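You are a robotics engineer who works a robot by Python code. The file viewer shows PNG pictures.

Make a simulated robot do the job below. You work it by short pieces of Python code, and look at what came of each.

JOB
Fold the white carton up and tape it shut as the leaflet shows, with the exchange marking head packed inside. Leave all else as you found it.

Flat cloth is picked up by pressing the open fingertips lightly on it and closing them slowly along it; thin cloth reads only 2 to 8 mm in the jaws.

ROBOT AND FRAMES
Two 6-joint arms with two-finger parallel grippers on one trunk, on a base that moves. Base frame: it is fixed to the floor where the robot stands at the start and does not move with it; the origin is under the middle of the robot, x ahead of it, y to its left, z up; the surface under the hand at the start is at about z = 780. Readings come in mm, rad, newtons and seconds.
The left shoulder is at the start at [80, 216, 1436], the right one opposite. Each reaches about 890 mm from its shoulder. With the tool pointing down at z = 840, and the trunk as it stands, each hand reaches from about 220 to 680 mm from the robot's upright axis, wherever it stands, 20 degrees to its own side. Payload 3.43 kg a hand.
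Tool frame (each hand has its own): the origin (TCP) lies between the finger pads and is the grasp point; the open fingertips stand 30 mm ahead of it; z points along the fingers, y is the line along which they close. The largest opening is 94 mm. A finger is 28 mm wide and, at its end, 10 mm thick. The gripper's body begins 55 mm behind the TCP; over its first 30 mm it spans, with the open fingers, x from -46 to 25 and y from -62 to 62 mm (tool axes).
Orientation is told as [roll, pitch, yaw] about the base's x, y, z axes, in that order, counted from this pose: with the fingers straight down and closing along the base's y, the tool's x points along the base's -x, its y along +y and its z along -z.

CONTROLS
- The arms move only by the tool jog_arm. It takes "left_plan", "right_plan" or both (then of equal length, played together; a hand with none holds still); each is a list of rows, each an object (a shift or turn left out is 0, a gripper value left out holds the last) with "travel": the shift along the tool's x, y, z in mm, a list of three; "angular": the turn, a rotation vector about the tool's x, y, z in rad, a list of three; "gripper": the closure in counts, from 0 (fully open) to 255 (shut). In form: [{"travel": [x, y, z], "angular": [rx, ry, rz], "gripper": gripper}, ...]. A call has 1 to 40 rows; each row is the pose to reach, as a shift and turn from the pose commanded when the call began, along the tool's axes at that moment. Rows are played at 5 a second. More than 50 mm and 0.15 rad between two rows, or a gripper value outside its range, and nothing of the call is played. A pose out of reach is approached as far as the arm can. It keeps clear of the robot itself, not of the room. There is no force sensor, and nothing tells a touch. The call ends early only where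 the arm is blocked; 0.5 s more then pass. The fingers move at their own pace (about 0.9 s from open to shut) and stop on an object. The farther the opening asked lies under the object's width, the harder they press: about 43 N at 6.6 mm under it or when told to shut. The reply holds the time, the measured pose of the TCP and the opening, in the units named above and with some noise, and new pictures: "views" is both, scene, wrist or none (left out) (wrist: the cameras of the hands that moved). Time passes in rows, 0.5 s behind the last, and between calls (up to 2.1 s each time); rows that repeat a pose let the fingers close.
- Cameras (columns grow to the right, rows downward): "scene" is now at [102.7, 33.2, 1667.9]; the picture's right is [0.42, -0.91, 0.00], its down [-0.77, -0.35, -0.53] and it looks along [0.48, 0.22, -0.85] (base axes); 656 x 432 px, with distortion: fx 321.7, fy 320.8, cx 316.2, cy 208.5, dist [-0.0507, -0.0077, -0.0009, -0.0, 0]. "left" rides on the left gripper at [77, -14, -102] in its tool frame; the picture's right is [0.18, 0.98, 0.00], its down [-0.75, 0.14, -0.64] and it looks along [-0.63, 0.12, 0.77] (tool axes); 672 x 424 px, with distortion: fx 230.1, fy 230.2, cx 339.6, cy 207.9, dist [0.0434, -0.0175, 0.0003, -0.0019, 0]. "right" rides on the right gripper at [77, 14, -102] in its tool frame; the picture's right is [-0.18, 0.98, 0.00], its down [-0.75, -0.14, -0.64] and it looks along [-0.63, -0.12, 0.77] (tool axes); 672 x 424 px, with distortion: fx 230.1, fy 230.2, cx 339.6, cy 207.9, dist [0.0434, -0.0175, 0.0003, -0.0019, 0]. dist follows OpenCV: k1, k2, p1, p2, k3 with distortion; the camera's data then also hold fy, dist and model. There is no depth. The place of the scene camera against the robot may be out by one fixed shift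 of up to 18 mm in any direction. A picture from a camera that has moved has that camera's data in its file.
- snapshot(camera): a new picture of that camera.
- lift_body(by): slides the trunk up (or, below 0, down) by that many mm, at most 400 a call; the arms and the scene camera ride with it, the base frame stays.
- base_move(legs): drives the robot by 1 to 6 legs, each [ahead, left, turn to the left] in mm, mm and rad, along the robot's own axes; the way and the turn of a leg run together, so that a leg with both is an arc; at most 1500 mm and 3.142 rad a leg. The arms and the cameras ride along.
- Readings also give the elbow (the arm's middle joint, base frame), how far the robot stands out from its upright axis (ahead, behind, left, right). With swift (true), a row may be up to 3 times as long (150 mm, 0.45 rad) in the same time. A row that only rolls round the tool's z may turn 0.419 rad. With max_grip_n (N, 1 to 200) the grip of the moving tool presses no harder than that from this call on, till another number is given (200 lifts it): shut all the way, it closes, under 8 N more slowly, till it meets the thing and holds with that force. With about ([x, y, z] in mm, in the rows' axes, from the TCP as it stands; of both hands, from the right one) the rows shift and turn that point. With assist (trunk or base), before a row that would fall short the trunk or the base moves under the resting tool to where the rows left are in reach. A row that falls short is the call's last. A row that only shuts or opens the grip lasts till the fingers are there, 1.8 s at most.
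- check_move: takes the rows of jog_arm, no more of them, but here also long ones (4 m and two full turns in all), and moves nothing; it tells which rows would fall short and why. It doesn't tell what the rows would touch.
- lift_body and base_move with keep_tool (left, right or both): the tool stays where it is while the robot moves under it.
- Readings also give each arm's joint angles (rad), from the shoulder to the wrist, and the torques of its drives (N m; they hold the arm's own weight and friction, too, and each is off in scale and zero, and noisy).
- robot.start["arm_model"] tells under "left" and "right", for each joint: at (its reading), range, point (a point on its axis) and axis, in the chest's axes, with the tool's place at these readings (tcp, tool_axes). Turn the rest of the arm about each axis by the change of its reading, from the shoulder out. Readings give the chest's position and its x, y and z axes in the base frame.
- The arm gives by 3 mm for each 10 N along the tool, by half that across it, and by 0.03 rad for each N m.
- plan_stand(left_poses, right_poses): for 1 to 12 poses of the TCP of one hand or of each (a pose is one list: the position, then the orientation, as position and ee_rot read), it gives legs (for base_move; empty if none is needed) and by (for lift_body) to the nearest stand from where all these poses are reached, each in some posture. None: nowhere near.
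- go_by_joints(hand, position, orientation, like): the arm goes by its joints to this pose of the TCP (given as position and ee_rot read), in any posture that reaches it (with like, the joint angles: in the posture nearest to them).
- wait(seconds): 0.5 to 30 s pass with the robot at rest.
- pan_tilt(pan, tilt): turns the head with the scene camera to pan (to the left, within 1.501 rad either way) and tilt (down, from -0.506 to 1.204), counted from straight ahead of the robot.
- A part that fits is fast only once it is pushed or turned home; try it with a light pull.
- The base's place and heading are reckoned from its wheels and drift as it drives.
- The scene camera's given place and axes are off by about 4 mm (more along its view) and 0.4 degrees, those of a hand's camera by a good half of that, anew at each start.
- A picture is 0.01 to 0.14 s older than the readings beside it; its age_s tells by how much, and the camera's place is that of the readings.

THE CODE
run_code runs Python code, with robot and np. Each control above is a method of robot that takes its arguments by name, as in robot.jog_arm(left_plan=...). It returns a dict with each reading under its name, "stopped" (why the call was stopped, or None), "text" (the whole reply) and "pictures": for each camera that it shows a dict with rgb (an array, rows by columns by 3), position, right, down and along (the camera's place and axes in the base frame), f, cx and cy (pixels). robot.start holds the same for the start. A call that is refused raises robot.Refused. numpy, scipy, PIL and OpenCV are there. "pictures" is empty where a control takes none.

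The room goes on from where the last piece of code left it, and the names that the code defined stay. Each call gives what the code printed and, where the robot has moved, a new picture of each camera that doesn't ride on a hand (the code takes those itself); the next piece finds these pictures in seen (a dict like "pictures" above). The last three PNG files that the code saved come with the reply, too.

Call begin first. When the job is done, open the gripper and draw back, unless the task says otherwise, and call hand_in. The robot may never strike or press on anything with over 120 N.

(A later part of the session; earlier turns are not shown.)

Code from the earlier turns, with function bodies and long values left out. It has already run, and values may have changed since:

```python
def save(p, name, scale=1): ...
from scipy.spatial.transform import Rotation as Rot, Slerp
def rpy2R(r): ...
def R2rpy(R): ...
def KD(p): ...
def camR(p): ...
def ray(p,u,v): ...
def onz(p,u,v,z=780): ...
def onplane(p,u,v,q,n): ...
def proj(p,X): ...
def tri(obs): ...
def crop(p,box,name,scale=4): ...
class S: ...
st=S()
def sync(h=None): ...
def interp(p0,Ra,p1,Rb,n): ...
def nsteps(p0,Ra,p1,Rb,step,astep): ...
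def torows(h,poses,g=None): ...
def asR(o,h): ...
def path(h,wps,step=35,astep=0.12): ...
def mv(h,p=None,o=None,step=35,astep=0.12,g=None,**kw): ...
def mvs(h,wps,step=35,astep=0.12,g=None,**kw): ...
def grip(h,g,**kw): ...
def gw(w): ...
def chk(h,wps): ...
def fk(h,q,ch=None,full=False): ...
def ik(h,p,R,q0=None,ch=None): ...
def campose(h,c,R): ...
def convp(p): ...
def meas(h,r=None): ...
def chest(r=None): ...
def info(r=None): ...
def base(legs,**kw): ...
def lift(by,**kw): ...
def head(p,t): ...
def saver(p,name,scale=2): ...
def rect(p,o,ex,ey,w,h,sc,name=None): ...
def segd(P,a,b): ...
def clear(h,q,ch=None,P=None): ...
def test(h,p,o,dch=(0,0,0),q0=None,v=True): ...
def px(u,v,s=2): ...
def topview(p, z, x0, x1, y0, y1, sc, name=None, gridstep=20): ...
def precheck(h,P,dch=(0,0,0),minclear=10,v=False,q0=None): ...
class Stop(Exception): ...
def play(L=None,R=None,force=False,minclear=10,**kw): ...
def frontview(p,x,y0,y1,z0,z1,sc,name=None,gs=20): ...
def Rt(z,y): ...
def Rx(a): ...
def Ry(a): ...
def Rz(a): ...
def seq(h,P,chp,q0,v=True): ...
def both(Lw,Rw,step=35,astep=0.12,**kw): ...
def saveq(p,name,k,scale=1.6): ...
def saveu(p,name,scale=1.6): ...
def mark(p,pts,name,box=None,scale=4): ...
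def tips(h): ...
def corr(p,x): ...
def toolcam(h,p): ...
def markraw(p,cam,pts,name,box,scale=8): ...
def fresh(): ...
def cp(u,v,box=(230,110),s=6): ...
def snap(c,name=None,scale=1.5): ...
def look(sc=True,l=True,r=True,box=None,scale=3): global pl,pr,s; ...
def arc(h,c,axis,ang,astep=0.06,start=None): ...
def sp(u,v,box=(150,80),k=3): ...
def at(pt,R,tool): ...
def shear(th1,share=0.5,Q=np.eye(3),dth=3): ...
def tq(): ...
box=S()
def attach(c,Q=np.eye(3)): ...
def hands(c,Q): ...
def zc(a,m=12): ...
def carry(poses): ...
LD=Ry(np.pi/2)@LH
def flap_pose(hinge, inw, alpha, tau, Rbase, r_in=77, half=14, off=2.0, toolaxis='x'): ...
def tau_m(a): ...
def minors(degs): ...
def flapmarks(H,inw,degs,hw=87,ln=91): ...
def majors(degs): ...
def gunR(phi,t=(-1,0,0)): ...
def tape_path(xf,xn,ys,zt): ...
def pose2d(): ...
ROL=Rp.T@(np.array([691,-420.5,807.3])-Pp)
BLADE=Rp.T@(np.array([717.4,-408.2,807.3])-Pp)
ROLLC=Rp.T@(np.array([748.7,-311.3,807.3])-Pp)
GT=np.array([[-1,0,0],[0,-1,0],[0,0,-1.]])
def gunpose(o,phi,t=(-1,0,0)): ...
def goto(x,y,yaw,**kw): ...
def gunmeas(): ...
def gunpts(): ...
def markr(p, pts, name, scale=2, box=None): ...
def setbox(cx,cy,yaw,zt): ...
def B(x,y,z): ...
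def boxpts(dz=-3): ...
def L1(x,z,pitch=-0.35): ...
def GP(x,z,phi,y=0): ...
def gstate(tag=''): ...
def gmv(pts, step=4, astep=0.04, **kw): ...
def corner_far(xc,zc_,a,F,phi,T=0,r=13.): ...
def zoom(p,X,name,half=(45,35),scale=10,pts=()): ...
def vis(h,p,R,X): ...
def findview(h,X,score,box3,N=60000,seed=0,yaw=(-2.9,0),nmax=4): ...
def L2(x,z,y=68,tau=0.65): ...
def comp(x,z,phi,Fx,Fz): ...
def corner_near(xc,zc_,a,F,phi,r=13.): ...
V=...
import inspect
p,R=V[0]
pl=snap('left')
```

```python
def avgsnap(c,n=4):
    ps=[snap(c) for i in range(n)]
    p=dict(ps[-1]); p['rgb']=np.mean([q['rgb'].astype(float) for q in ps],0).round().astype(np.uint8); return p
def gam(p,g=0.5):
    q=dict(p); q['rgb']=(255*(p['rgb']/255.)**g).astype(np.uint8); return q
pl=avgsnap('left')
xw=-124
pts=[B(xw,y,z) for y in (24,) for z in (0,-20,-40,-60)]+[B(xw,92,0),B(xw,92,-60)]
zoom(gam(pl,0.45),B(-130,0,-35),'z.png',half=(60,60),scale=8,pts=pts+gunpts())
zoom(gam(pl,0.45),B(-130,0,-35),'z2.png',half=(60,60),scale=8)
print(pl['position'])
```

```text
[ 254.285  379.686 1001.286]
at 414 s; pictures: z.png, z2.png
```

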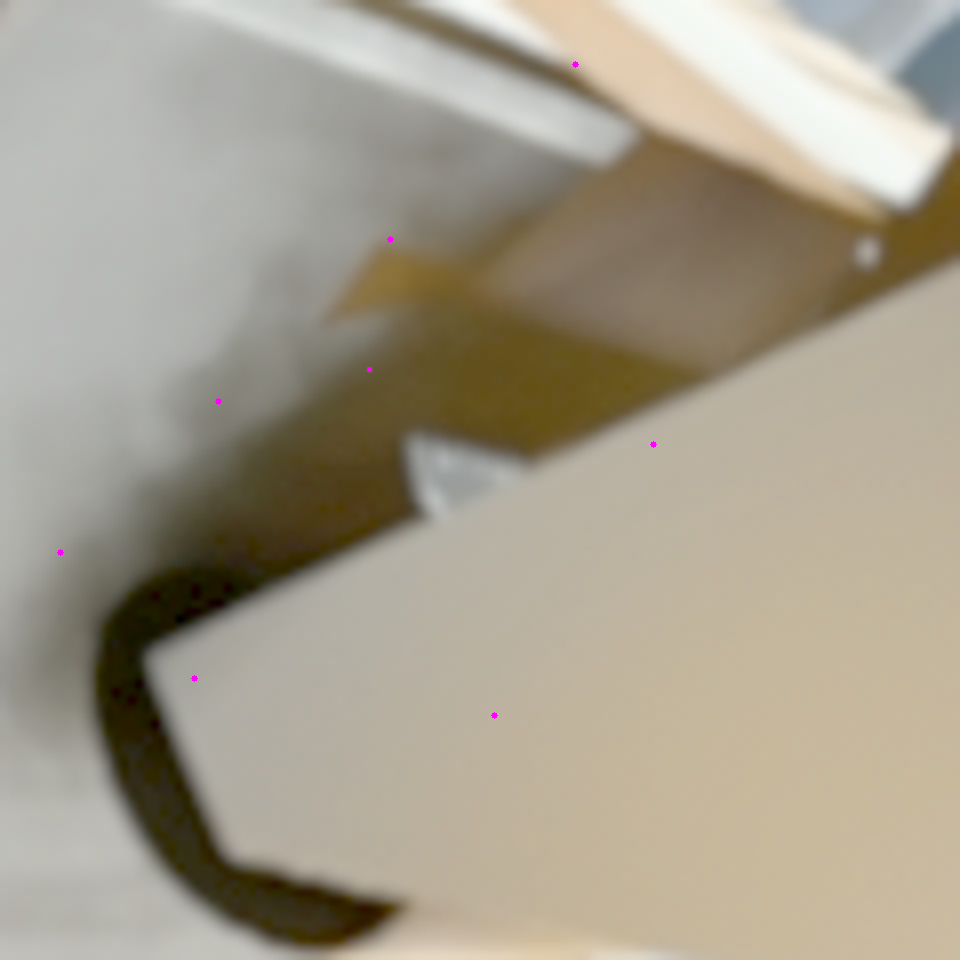

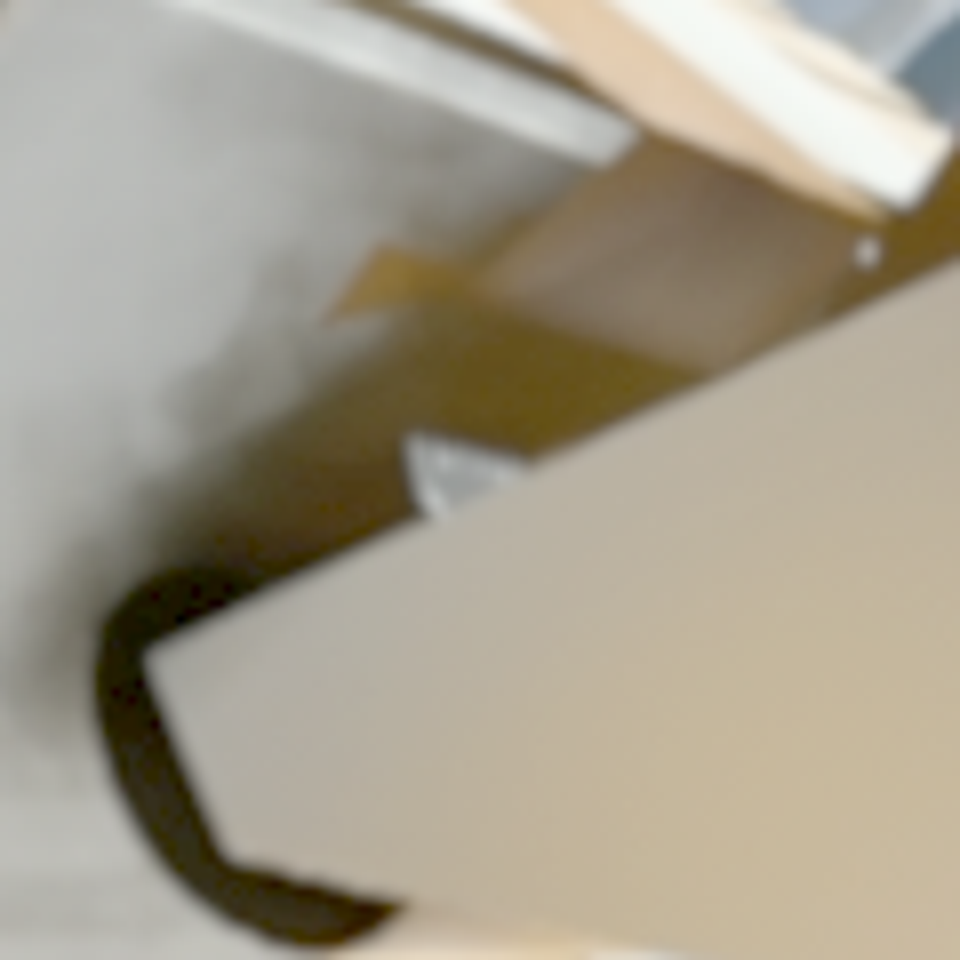

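```python
pl1=pl
p,R=V[0]
R2=Rz(-0.35)@R
cam=np.array([305,365,975.]); p2=cam-R2@np.array([77,-14,-102.]); print(p2, p2+30*R2[:,2])
test('left',p2,R2)
for d in [(-46,-62,-55),(25,-62,-55),(-14,-10,30),(14,-10,30)]: print(np.round(box.Q.T@(p2+R2@np.array(d)-box.c)))
```

```text
[390.269 277.312 935.391] [395.668 257.575 913.452]
l [390. 277. 935.] q [-0.17  0.28  0.    1.34  0.75 -1.62 -0.87] err 0.0 0.0 margin 0.39 elbow [  47.  323. 1106.] {'up': 548, 'fore': 509, 'hand': 403, 'cam': 495, 'fing': 362}
[-80.  72.  52.]
[-132.  102.   14.]
[-57.  61. -50.]
[-77.  73. -65.]
at 414 s; pictures: none, as the robot has not moved
```

```python
p,R=V[0]
p2=p+np.array([50,8,-25.])
test('left',p2,R)
for d in [(-46,-62,-55),(25,-62,-55),(-14,-10,30),(14,-10,30)]: print(np.round(box.Q.T@(p2+R@np.array(d)-box.c)))
mv('left',p2,R,step=20)
pl=avgsnap('left'); pl2=pl
saveu(pl,'l.png',2)
zoom(gam(pl,0.45),B(-130,0,-30),'z2.png',half=(60,60),scale=8)
```

```text
l [415. 329. 938.] q [-0.09  0.25  0.    1.38  0.73 -1.45 -0.66] err 0.0 0.0 margin 0.56 elbow [  36.  330. 1103.] {'up': 560, 'fore': 538, 'hand': 447, 'cam': 512, 'fing': 416}
[-44. 119.  54.]
[-104.  129.   16.]
[-19. 116. -47.]
[-42. 120. -62.]
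at 415 s; pictures: scene, l.png, z2.png
```

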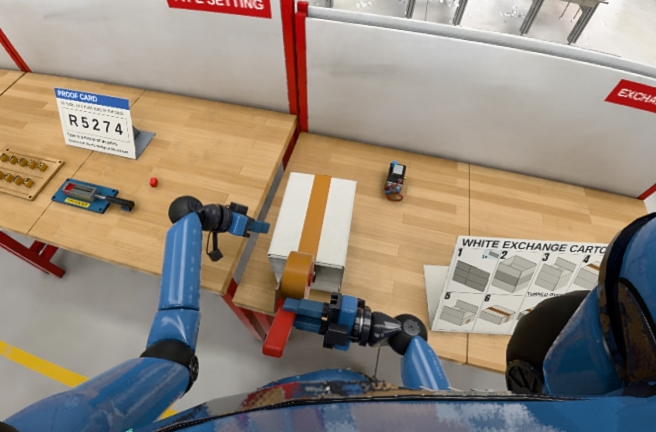

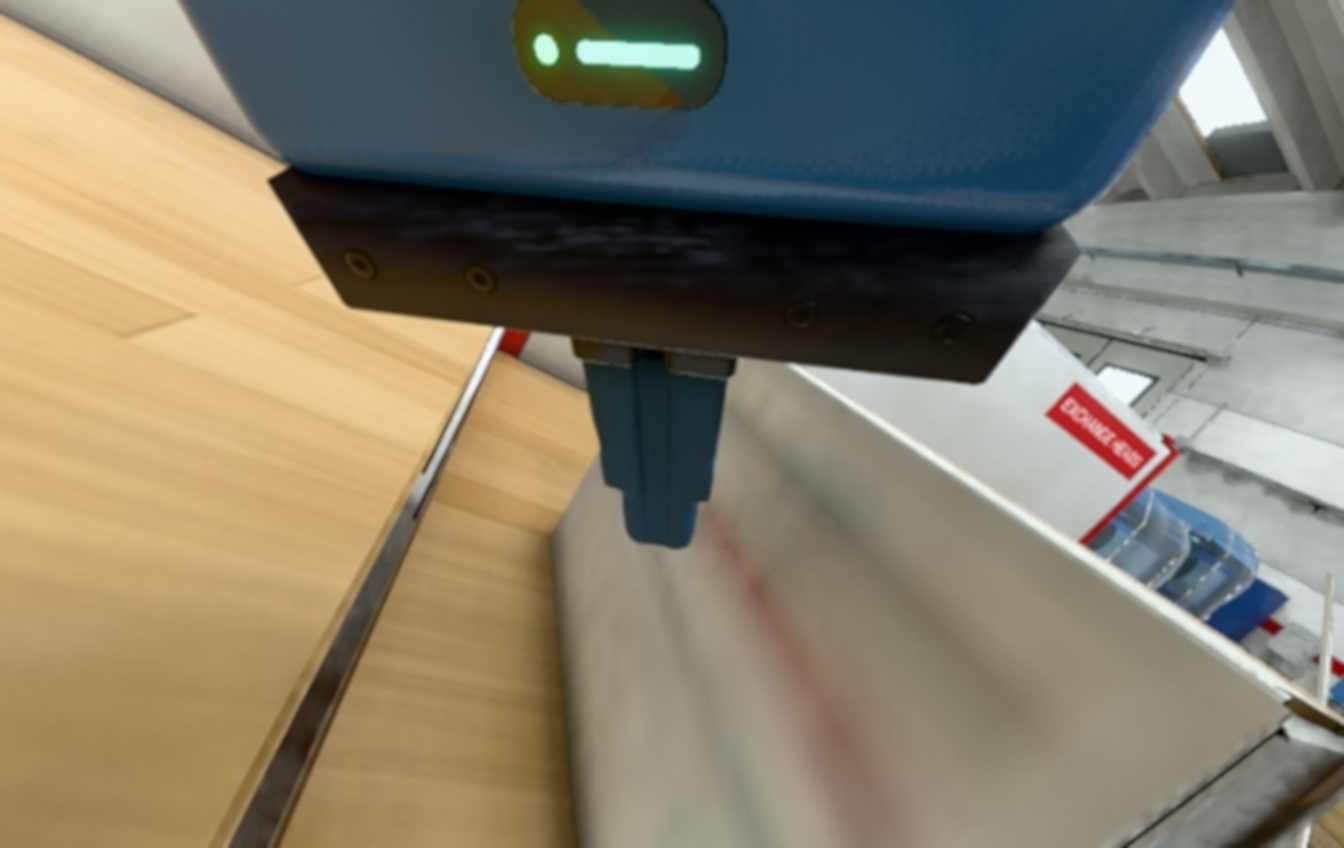

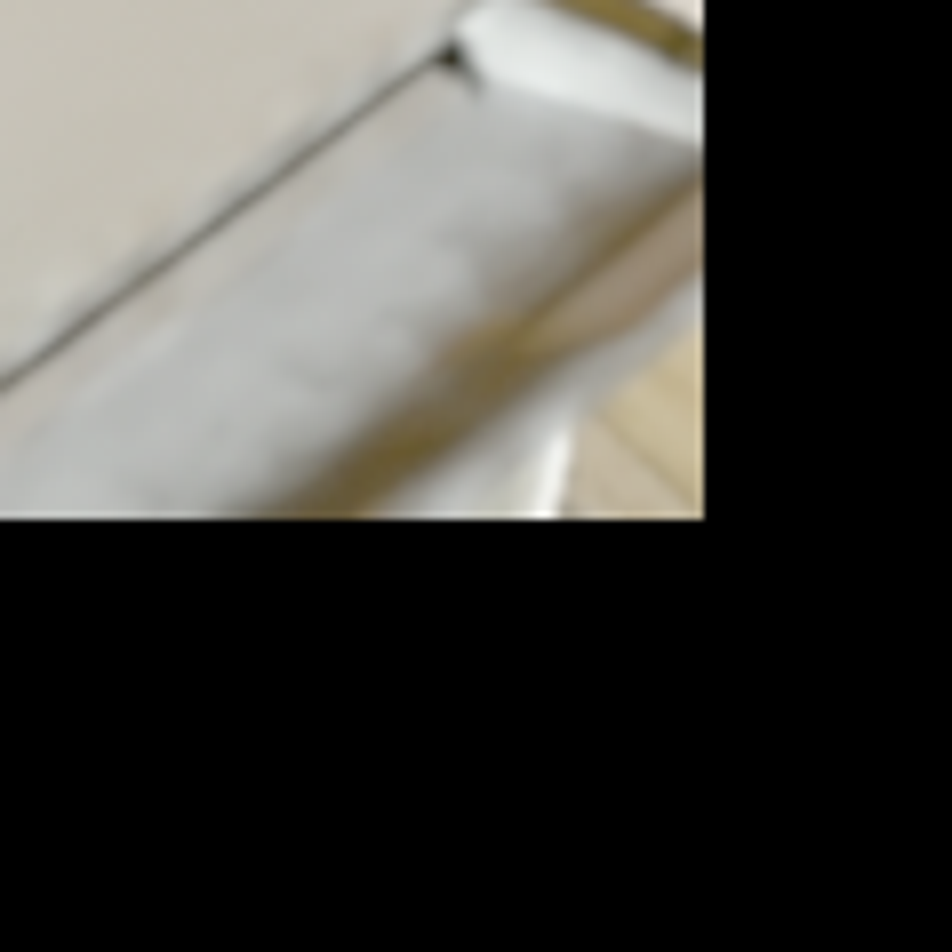

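```python
print(LD)
for x in (660,700):
  for tau in (0,0.3):
    for pit in (0,-0.3):
        R=box.Q@Ry(pit)@Rx(-tau)@LD
        test('left',(x,215,980),R)
```

```text
[[ 0.  1.  0.]
 [ 1.  0.  0.]
 [ 0.  0. -1.]]
l [660 215 980] q [-0.54  1.12  0.    0.22  0.   -1.18 -1.43] err 76.8 0.153 margin 0.18 elbow [ 258.  253. 1319.] {'up': 453, 'fore': 363, 'hand': 327, 'cam': 427, 'fing': 337}
l [660 215 980] q [-0.56  1.08  0.    0.22 -0.05 -0.94 -1.39] err 41.6 0.069 margin 0.18 elbow [ 253.  249. 1307.] {'up': 446, 'fore': 347, 'hand': 327, 'cam': 423, 'fing': 341}
l [660 215 980] q [-0.47  1.11  0.    0.22  0.3  -1.17 -1.58] err 75.0 0.149 margin 0.18 elbow [ 258.  279. 1315.] {'up': 471, 'fore': 403, 'hand': 336, 'cam': 441, 'fing': 335}
l [660 215 980] q [-0.47  1.07  0.    0.22  0.33 -0.93 -1.68] err 41.3 0.069 margin 0.18 elbow [ 253.  277. 1303.] {'up': 466, 'fore': 392, 'hand': 342, 'cam': 445, 'fing': 350}
l [700 215 980] q [-0.54  1.13  0.    0.22  0.   -1.14 -1.43] err 105.1 0.205 margin 0.18 elbow [ 260.  254. 1323.] {'up': 456, 'fore': 369, 'hand': 333, 'cam': 432, 'fing': 343}
l [700 215 980] q [-0.55  1.09  0.    0.22 -0.05 -0.9  -1.4 ] err 71.8 0.115 margin 0.18 elbow [ 255.  251. 1311.] {'up': 449, 'fore': 354, 'hand': 333, 'cam': 429, 'fing': 348}
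l [700 215 980] q [-0.47  1.12  0.    0.22  0.3  -1.12 -1.57] err 103.4 0.2 margin 0.18 elbow [ 259.  278. 1319.] {'up': 472, 'fore': 405, 'hand': 340, 'cam': 444, 'fing': 339}
l [700 215 980] q [-0.47  1.08  0.    0.22  0.32 -0.89 -1.68] err 71.5 0.115 margin 0.18 elbow [ 255.  277. 1307.] {'up': 467, 'fore': 394, 'hand': 346, 'cam': 447, 'fing': 354}
at 415 s; pictures: none, as the robot has not moved
```

```python
def jac(h):
    q=np.array(st.last[h+'_joint angles']); ch=chest(); p0,R0_=fk(h,q,ch)[:2]; J=np.zeros((6,7))
    for i in range(7):
        d=q.copy(); d[i]+=1e-4; p,R=fk(h,d,ch)[:2]; J[:3,i]=(p-p0)/1e-4/1000; J[3:,i]=Rot.from_matrix(R@R0_.T).as_rotvec()/1e-4
    return J
def tqs(h): return np.array(st.last[h+'_joint torques'],float)
def force(h,t0):
    J=jac(h)[:3]; d=tqs(h)-t0; return np.linalg.lstsq(J.T,d,rcond=None)[0]
p,R=V[0]
mvs('left',[(p+np.array([50,20,70]),R),L2(20,50,y=90)],step=25,astep=0.1)
grip('left',gw(80))
mvs('left',[L2(30,25,y=48),L2(30,6,y=48)],step=10)
t0=tqs('left'); e0=meas('left')[0]-st.cmd['left'][0]; print(e0)
for z in (2,-1,-4,-6):
    mv('left',*L2(30,z,y=48),step=2); print(z,np.round(meas('left')[0]-st.cmd['left'][0],1),np.round(force('left',t0),1))
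look(r=False)
```

```text
[ 1.343 -0.938 -0.655]
2 [ 0.3  0.4 -0.2] [-0.9 -0.3 -1.5]
-1 [-0.4  0.7  0.2] [-0.7 -0.2 -0.8]
-4 [-0.5 -0.4  2.5] [ 1.  -1.2 -4.8]
-6 [-0.6 -0.3  4.4] [ 2.6 -0.7 -8.7]
at 424 s; pictures: scene, l.png, s.png
```

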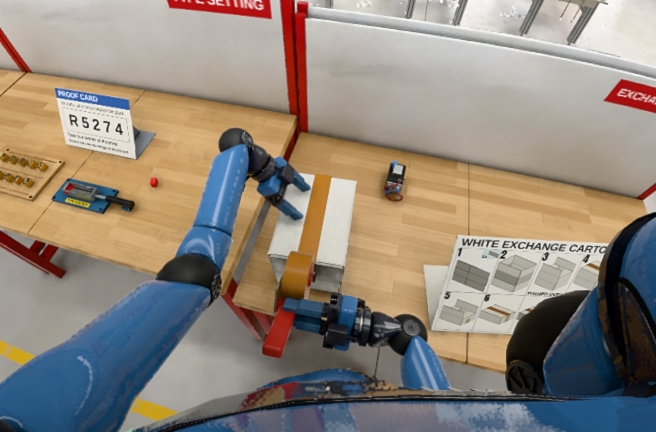

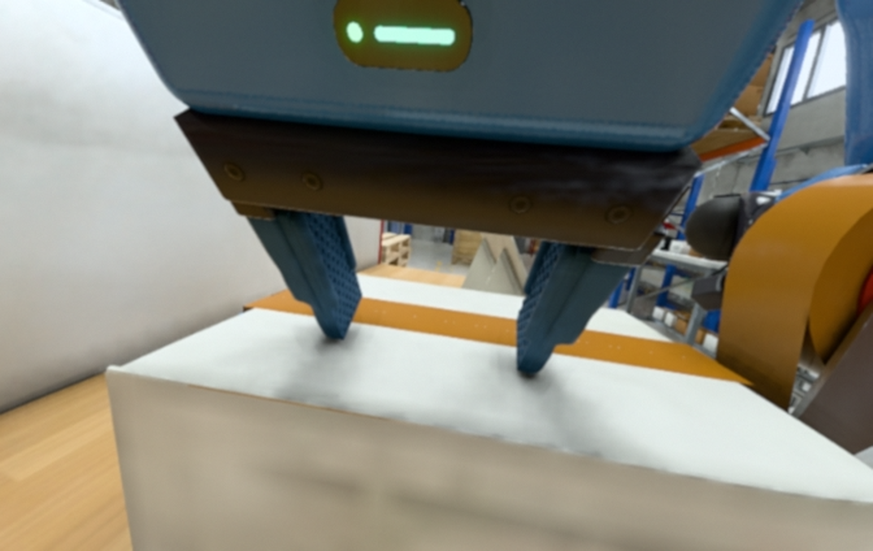

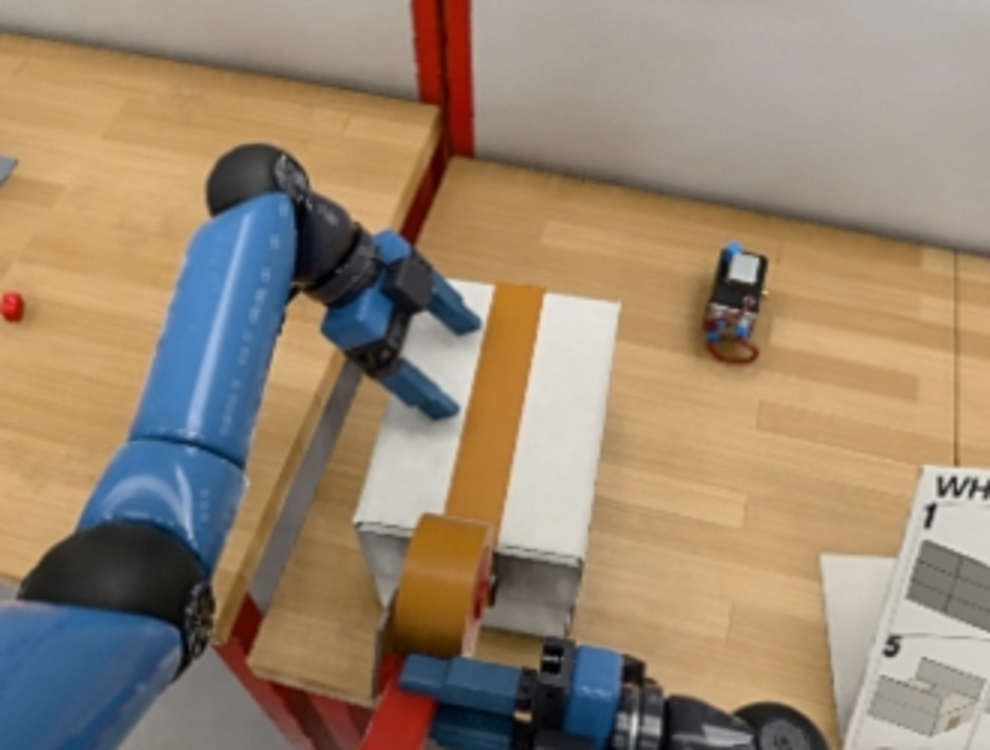

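```python
mv('left',*L2(30,-9,y=48),step=2); print(np.round(meas('left')[0]-st.cmd['left'][0],1),np.round(force('left',t0),1))
tr0=tqs('right'); gstate()
for x in (-135,-132,-129,-126,-123):
    gmv([(x,-58,53)],step=2); gstate(str(x)); F=force('right',tr0); print('   F',np.round(F,1),'L',np.round(force('left',t0),1))
    if F[0]>6: break
look(r=False)
```

```text
[-0.6 -0.3  7.3] [  0.2   0.4 -14.1]
 cmd [-137.8    0.   -59.2] is [-137.6   -1.9  -56. ] d [ 0.2 -1.9  3.2] rot [-0.003  0.    -0.004] q7 tq -0.31 w 21.8 Lerr [-0.6 -0.3  7.3]
-135 cmd [-135.    0.  -58.] is [-135.3   -1.3  -57. ] d [-0.3 -1.3  1. ] rot [-0.004  0.     0.004] q7 tq -0.47 w 21.8 Lerr [-0.5 -0.2  7.2]
   F [ 2.7 -3.7  1.4] L [  1.2   0.3 -13.2]
-132 cmd [-132.    0.  -58.] is [-134.9   -1.3  -57.4] d [-2.9 -1.3  0.6] rot [-0.007 -0.005  0.014] q7 tq -0.73 w 21.8 Lerr [-0.5 -0.2  7.2]
   F [ 6.6  2.3 -0.4] L [  0.9   0.3 -13.6]
at 426 s; pictures: scene, l.png, s.png
```

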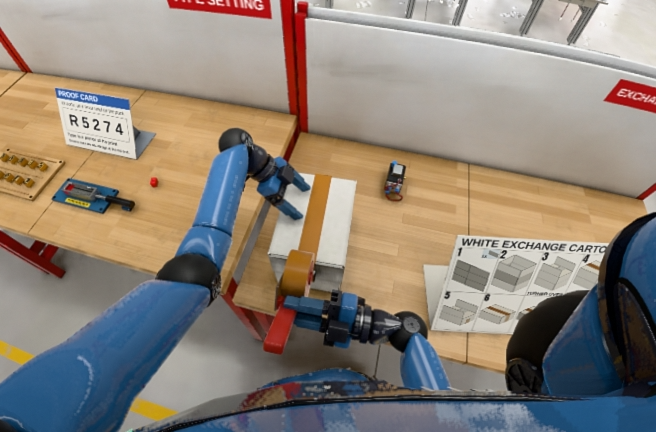

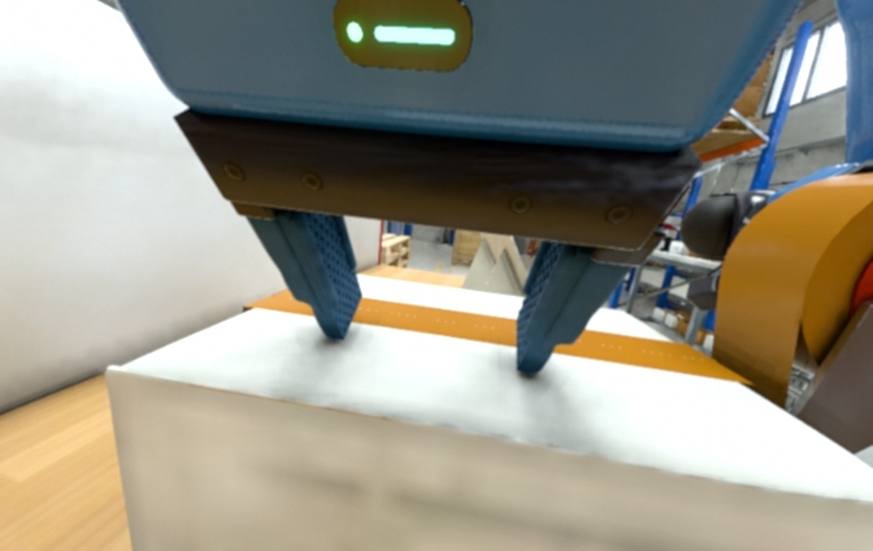

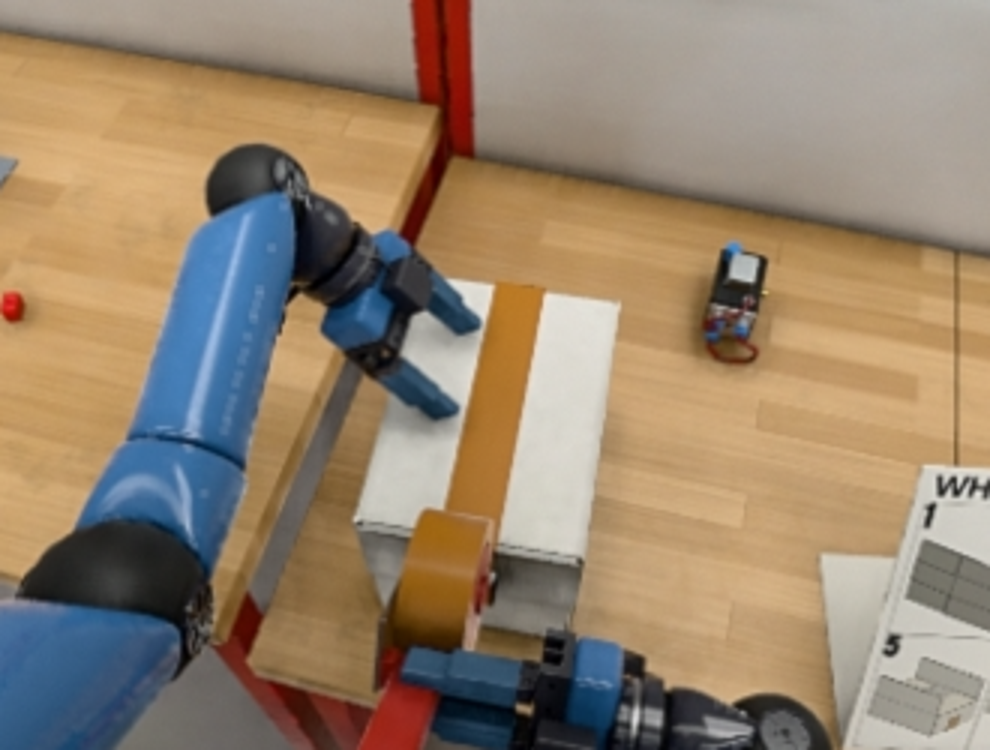

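```python
gmv([(-129.5,-58,53)],step=2); gstate('in'); print('   F',np.round(force('right',tr0),1),'L',np.round(force('left',t0),1))
for z in (-45,-30,-16,-9):
    gmv([(-129.5,z,53)],step=3); gstate(str(z)); print('   F',np.round(force('right',tr0),1),'L',np.round(force('left',t0),1))
look(r=False)
```

```text
in cmd [-129.5    0.   -58. ] is [-135.7   -1.1  -59. ] d [-6.2 -1.1 -1. ] rot [-0.01  -0.004  0.024] q7 tq -0.75 w 21.8 Lerr [-0.5 -0.2  7.3]
   F [9.1 1.9 1.6] L [ -1.3   0.1 -12.7]
-45 cmd [-129.5    0.   -45. ] is [-135.3   -0.4  -48. ] d [-5.8 -0.4 -3. ] rot [-0.011 -0.005  0.024] q7 tq -1.01 w 21.8 Lerr [-0.5 -0.2  7.2]
   F [7.2 0.9 2. ] L [ -1.   -0.2 -12.9]
-30 cmd [-129.5    0.   -30. ] is [-135.7   -0.9  -31.6] d [-6.2 -0.9 -1.6] rot [-0.008 -0.004  0.024] q7 tq -1.0 w 21.8 Lerr [-0.5 -0.2  7.2]
   F [ 6.5 -2.7  3.2] L [ -0.6   0.3 -12.4]
-16 cmd [-129.5    0.   -16. ] is [-133.4   -0.7  -17.6] d [-3.9 -0.7 -1.6] rot [-0.012 -0.004  0.025] q7 tq -0.91 w 21.8 Lerr [-0.5 -0.2  7.2]
   F [8.3 3.  3.5] L [ -0.4  -0.  -13.1]
-9 cmd [-129.5    0.    -9. ] is [-134.2   -1.7  -12.8] d [-4.7 -1.7 -3.8] rot [-0.005 -0.003  0.031] q7 tq -1.03 w 21.8 Lerr [-0.5 -0.2  7.3]
   F [8.  6.  2.3] L [ -0.8  -0.2 -13. ]
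at 432 s; pictures: scene, l.png, s.png
```

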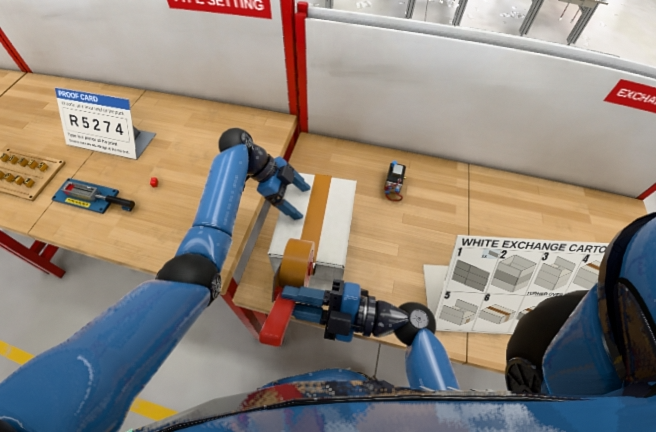

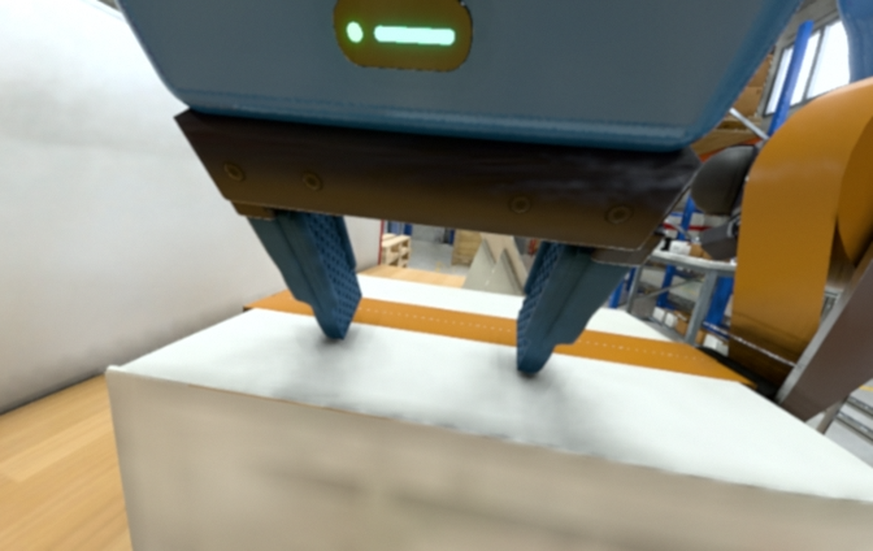

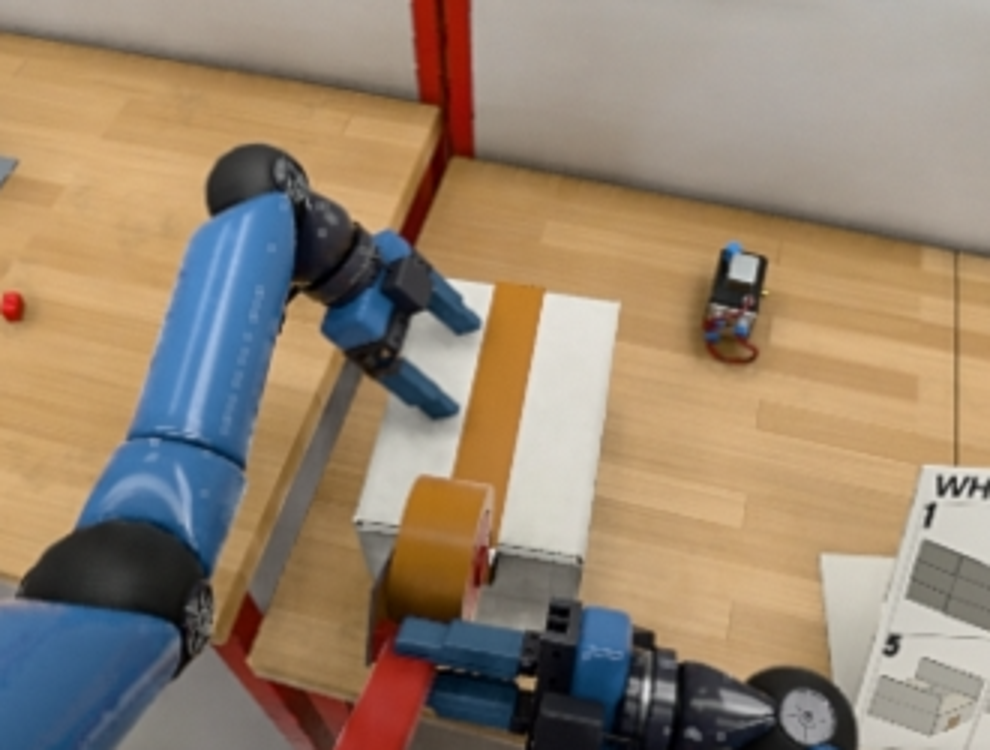

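```python
gmv([(-129.5,-2,53)],step=2); gstate('top'); print('   F',np.round(force('right',tr0),1))
for z in (-16,-30,-45,-61):
    gmv([(-129,z,53)],step=3); gstate(str(z)); print('   F',np.round(force('right',tr0),1),'L',np.round(force('left',t0),1))
gmv([(-137,-60,53)],step=2); gstate('off')
mvs('left',[L2(30,10,y=48),L2(20,50,y=90)],step=15)
grip('left',255)
p,R=V[0]
mvs('left',[(p+np.array([30,15,80]),R),(p+np.array([0,5,0]),R)],step=25,astep=0.1)
pl=avgsnap('left'); saveu(pl,'l.png',2)
zoom(gam(pl,0.45),B(-130,0,-35),'z2.png',half=(60,60),scale=8)
```

```text
top cmd [-129.5    0.    -2. ] is [-136.2   -0.5   -5. ] d [-6.7 -0.5 -3. ] rot [-0.004 -0.004  0.03 ] q7 tq -1.03 w 21.8 Lerr [-0.4 -0.2  7.2]
   F [7.9 1.6 3. ]
-16 cmd [-129.    0.  -16.] is [-135.    -0.1  -18.1] d [-6.  -0.1 -2.1] rot [-0.006 -0.008  0.027] q7 tq -0.92 w 21.8 Lerr [-0.5 -0.2  7.2]
   F [10.3  0.9  2.4] L [ -0.5  -0.5 -13.6]
-30 cmd [-129.    0.  -30.] is [-134.6   -0.1  -30.3] d [-5.6 -0.1 -0.3] rot [-0.006 -0.007  0.025] q7 tq -0.8 w 21.8 Lerr [-0.4 -0.2  7.2]
   F [8.9 5.  0.6] L [ -1.   -0.1 -12.5]
-45 cmd [-129.    0.  -45.] is [-134.1   -0.4  -46.4] d [-5.1 -0.4 -1.4] rot [-0.007 -0.009  0.029] q7 tq -0.82 w 21.8 Lerr [-0.4 -0.2  7.2]
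   F [10.1 -2.2  2.2] L [ -0.5  -0.7 -13.2]
-61 cmd [-129.    0.  -61.] is [-136.1   -0.7  -61.3] d [-7.1 -0.7 -0.3] rot [-0.005 -0.008  0.023] q7 tq -0.73 w 21.8 Lerr [-0.4 -0.5  7.2]
   F [8.9 0.4 0.7] L [ -0.5  -1.3 -13.1]
off cmd [-137.    0.  -60.] is [-136.7   -0.3  -58.6] d [ 0.3 -0.3  1.4] rot [-0.001 -0.002  0.001] q7 tq -0.15 w 21.7 Lerr [-0.3 -0.6  7.2]
at 447 s; pictures: scene, l.png, z2.png
```

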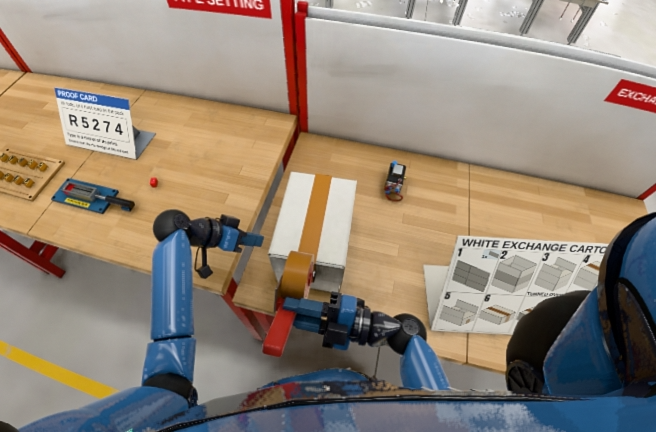

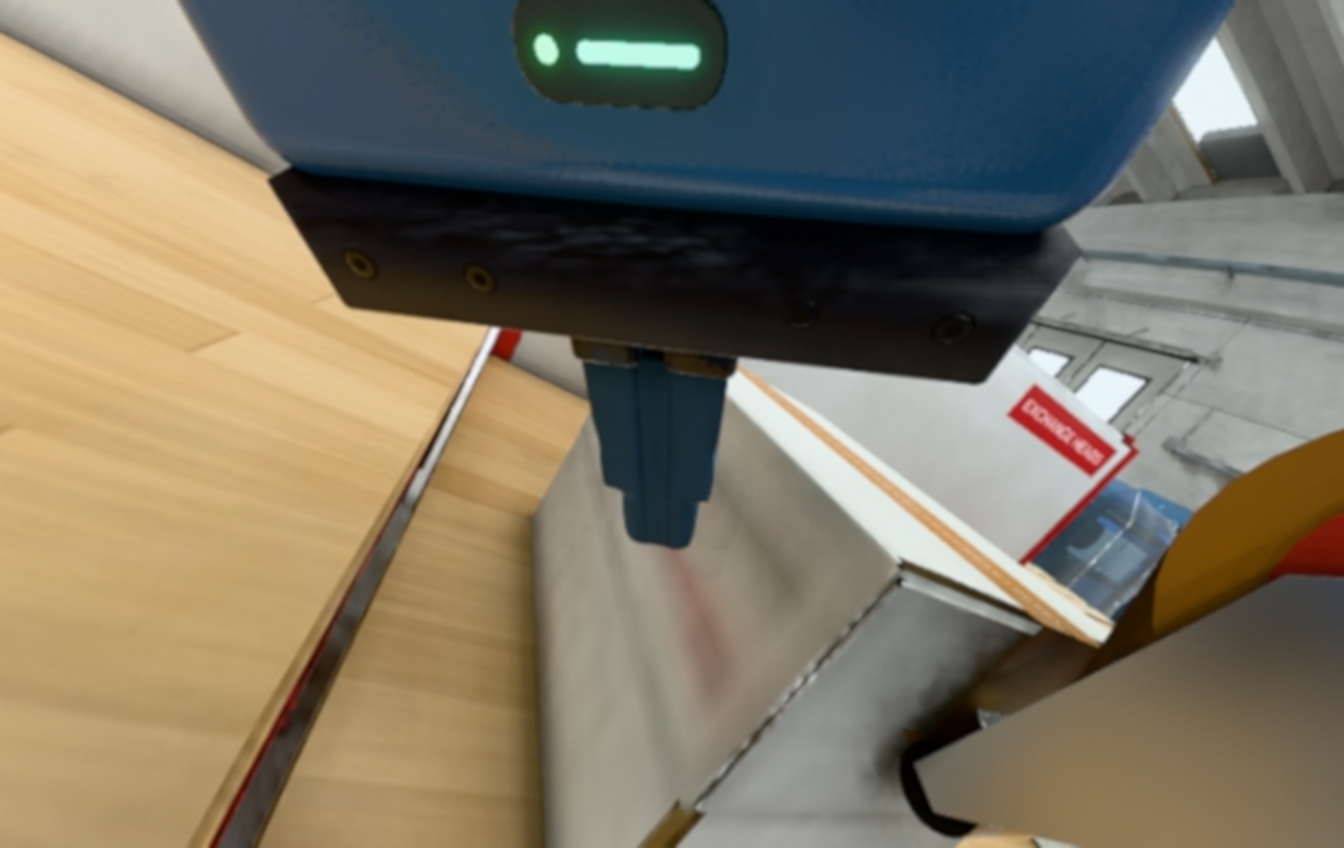

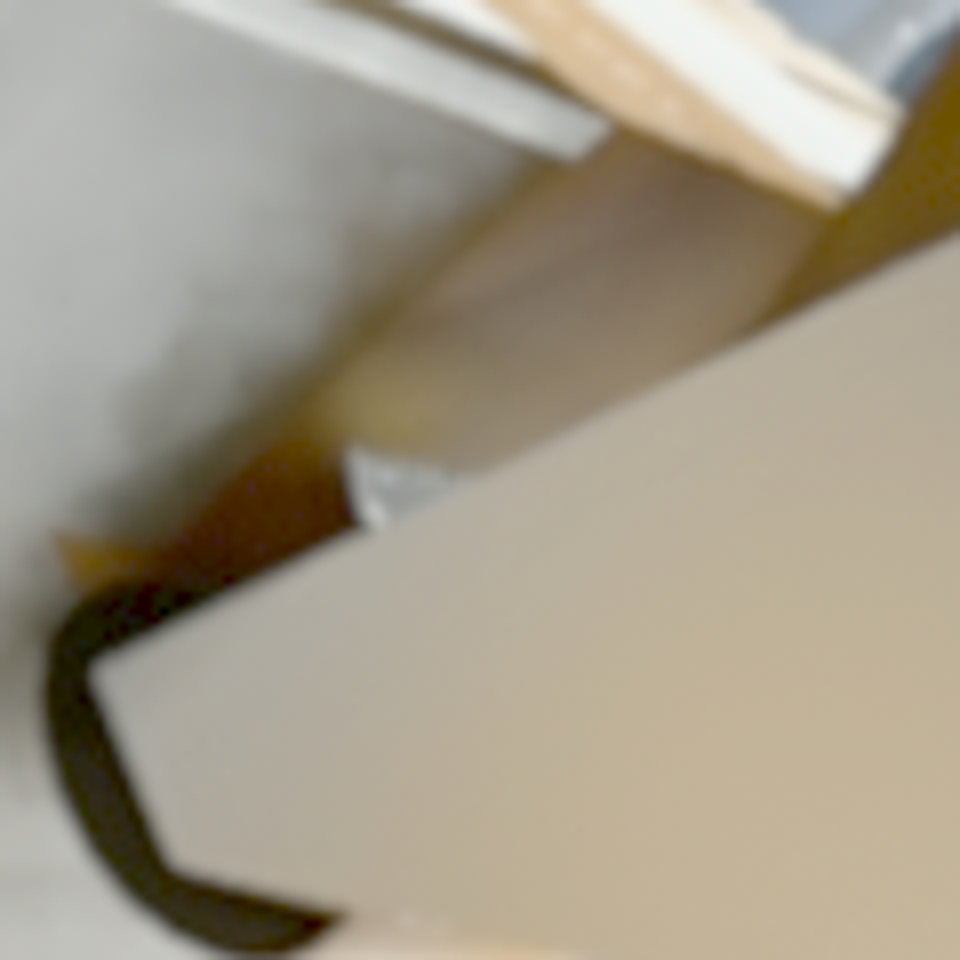

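```python
def vz(name,half=(70,70),X=None,scale=6,n=3):
    global pl
    pl=avgsnap('left',n); zoom(gam(pl,0.5),B(-130,0,-40) if X is None else X,name,half=half,scale=scale)
pr=snap('right')
P,R=meas('right')
pts=[P+R@(ROLLC+np.array([r*np.cos(a),r*np.sin(a),-24])) for r in (45,55) for a in np.linspace(0,6.28,36)]
markr(pr,pts,'r.png',1.5)
gmv([(-138.5,-61,42)],step=2); gstate(); vz('z1.png')
gmv([(-142.5,-63,31)],step=2); gstate(); vz('z2.png')
```

```text
cmd [-138.5    0.   -61. ] is [-137.    -0.8  -57.8] d [ 1.5 -0.8  3.2] rot [-0.004 -0.003 -0.005] q7 tq -0.3 w 21.7 Lerr [-1.8  0.8  0.8]
 cmd [-142.5   -0.   -63. ] is [-141.3    1.2  -60.1] d [1.2 1.2 2.9] rot [-0.004 -0.007  0.001] q7 tq -0.27 w 21.7 Lerr [-1.8  0.9  0.8]
at 450 s; pictures: scene, r.png, z1.png, z2.png
```

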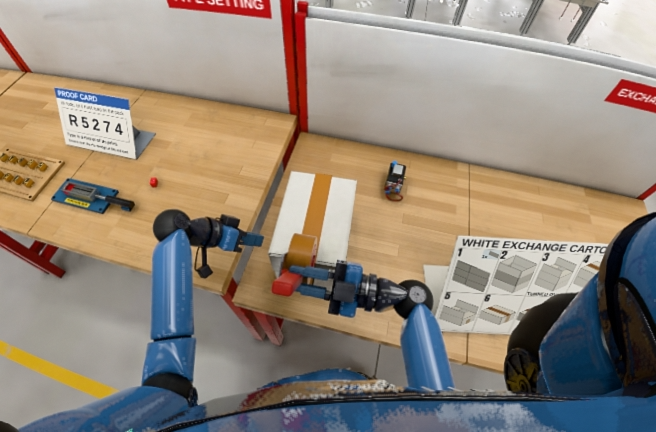

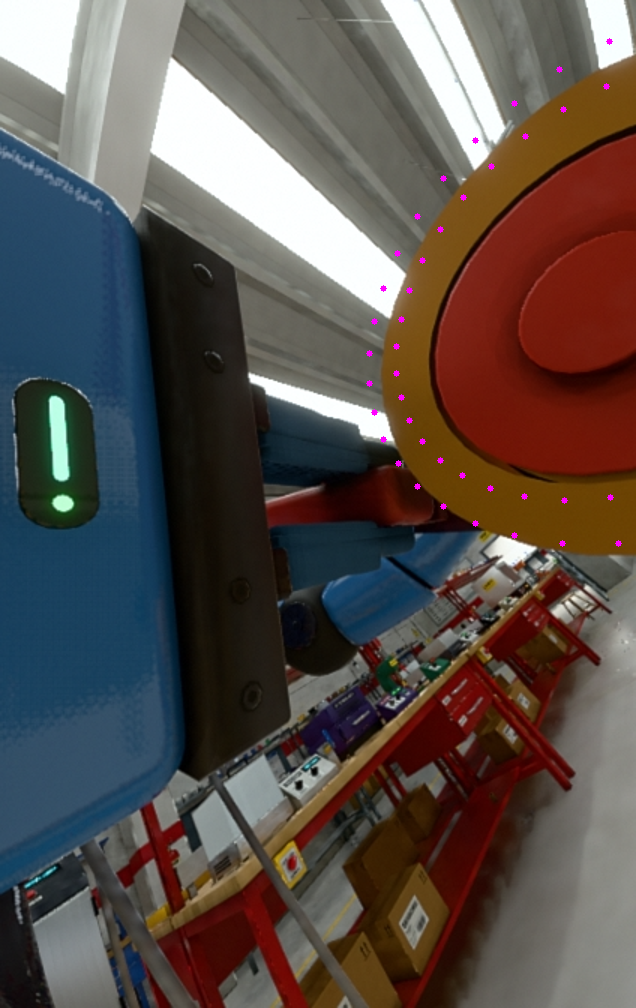

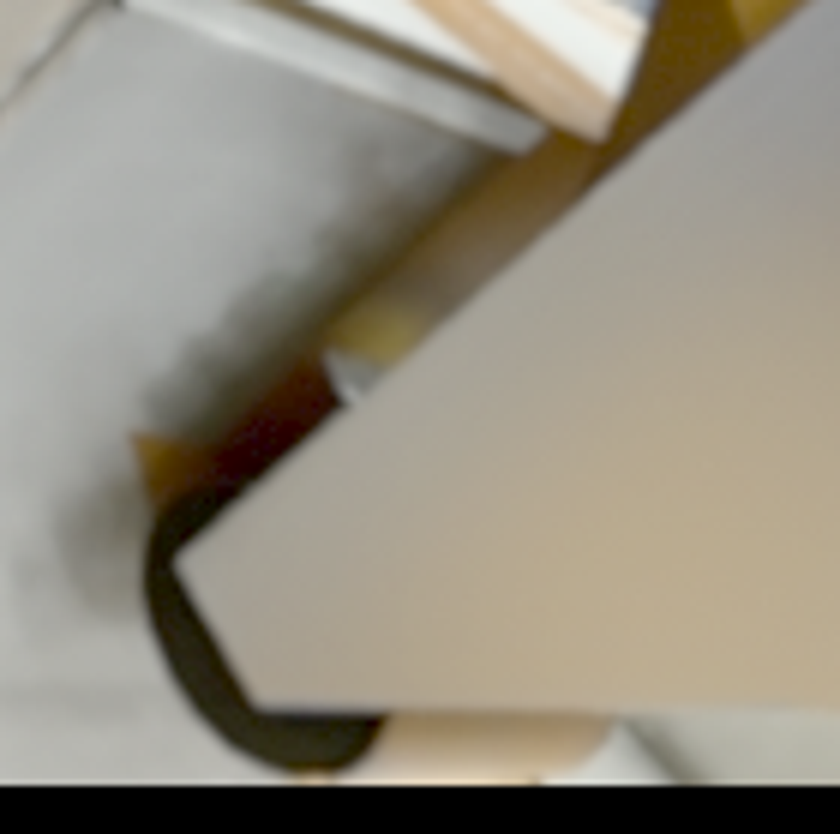

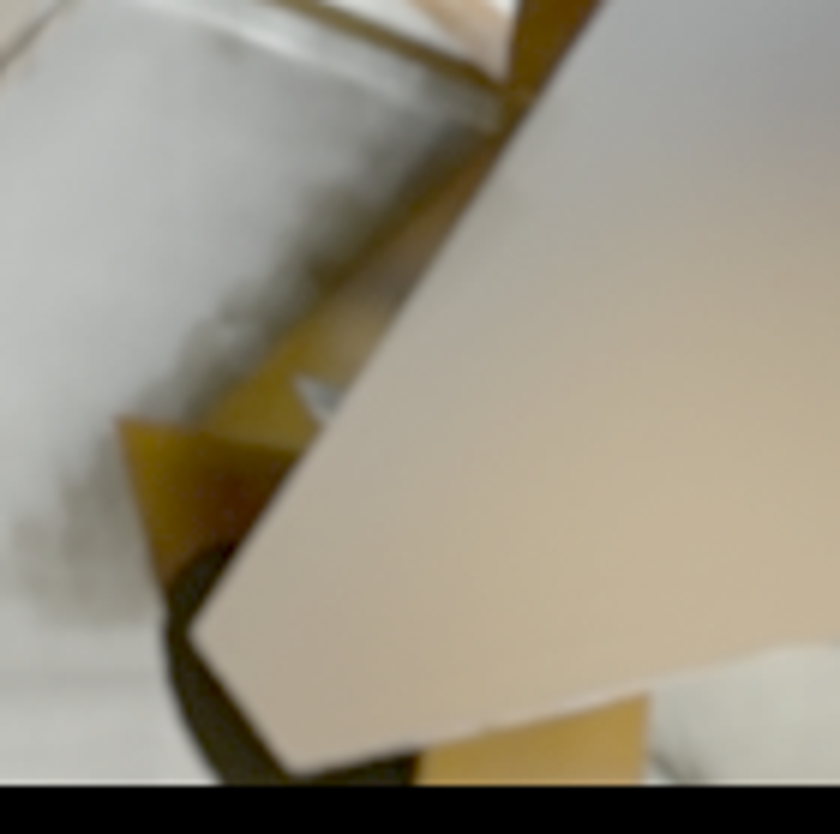

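```python
T=B(-128,24,-45)
HANDPTS=np.array([(x,y,z) for x in(-14,14) for y in(-11,11) for z in (30,0,-25)]+[(x,y,z) for x in(-46,25) for y in(-62,0,62) for z in(-55,-85)]+[(x,y,-110) for x in (60,100) for y in(-45,20)]+[(x,y,-200) for x in (-45,45) for y in (-45,45)],float)
def score(cam,p,R):
    cb=box.Q.T@(cam-box.c)
    if not(-160<cb[0]<-128): return None
    W=p+HANDPTS@R.T; Wb=(W-box.c)@box.Q
    if np.any((Wb[:,1]<112)&(Wb[:,0]>-145)&(Wb[:,2]<20)) or np.any(Wb[:,1]<55) or np.any((W[:,2]<880)): return None
    d=T-cam; r=np.linalg.norm(d); al=R@np.array([-0.63,0.12,0.77]); c=al@d/r
    if c<0.75: return None
    return -r/c**1.5-0.5*abs(cb[2]+40)
V2=findview('left',[T],score,[(250,450),(250,380),(880,1020)],N=80000)
```

```text
-261.5 [278. 277. 975.] [ 0.87 -0.5  -2.43] [ 0.01 -0.04  0.    1.76  0.98 -1.77 -2.48] cam [302. 401. 997.]
-291.2 [267. 277. 980.] [ 0.75 -0.25 -2.53] [-0.04 -0.08  0.    1.91  0.81 -1.78 -2.64] cam [ 303.  388. 1033.]
-294.7 [269. 277. 973.] [ 0.66 -0.04 -2.68] [-0.1  -0.09  0.    1.95  0.67 -1.75 -2.85] cam [ 312.  369. 1050.]
-302.1 [374. 337. 935.] [-0.63 -0.82 -0.46] [ 0.04  0.29  0.    1.2   0.98 -1.66 -1.22] cam [299. 441. 934.]
at 450 s; pictures: none, as the robot has not moved
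```

```python
mv('left',*V2[3],step=20,astep=0.1)
pl=avgsnap('left'); saveu(gam(pl,0.7),'l.png',2)
P,R=meas('right')
pts=gunpts()+[P+R@(ROLLC+np.array([53*np.cos(a),53*np.sin(a),24])) for a in np.linspace(0,6.28,24)]+[B(-121,y,z) for y in (24,92) for z in (0,-30,-60,-100)]
zoom(gam(pl,0.55),B(-130,0,-25),'z1.png',half=(65,65),scale=7,pts=pts)
zoom(gam(pl,0.55),B(-130,0,-25),'z2.png',half=(65,65),scale=7)
```

```text
at 452 s; pictures: scene, l.png, z1.png, z2.png
```

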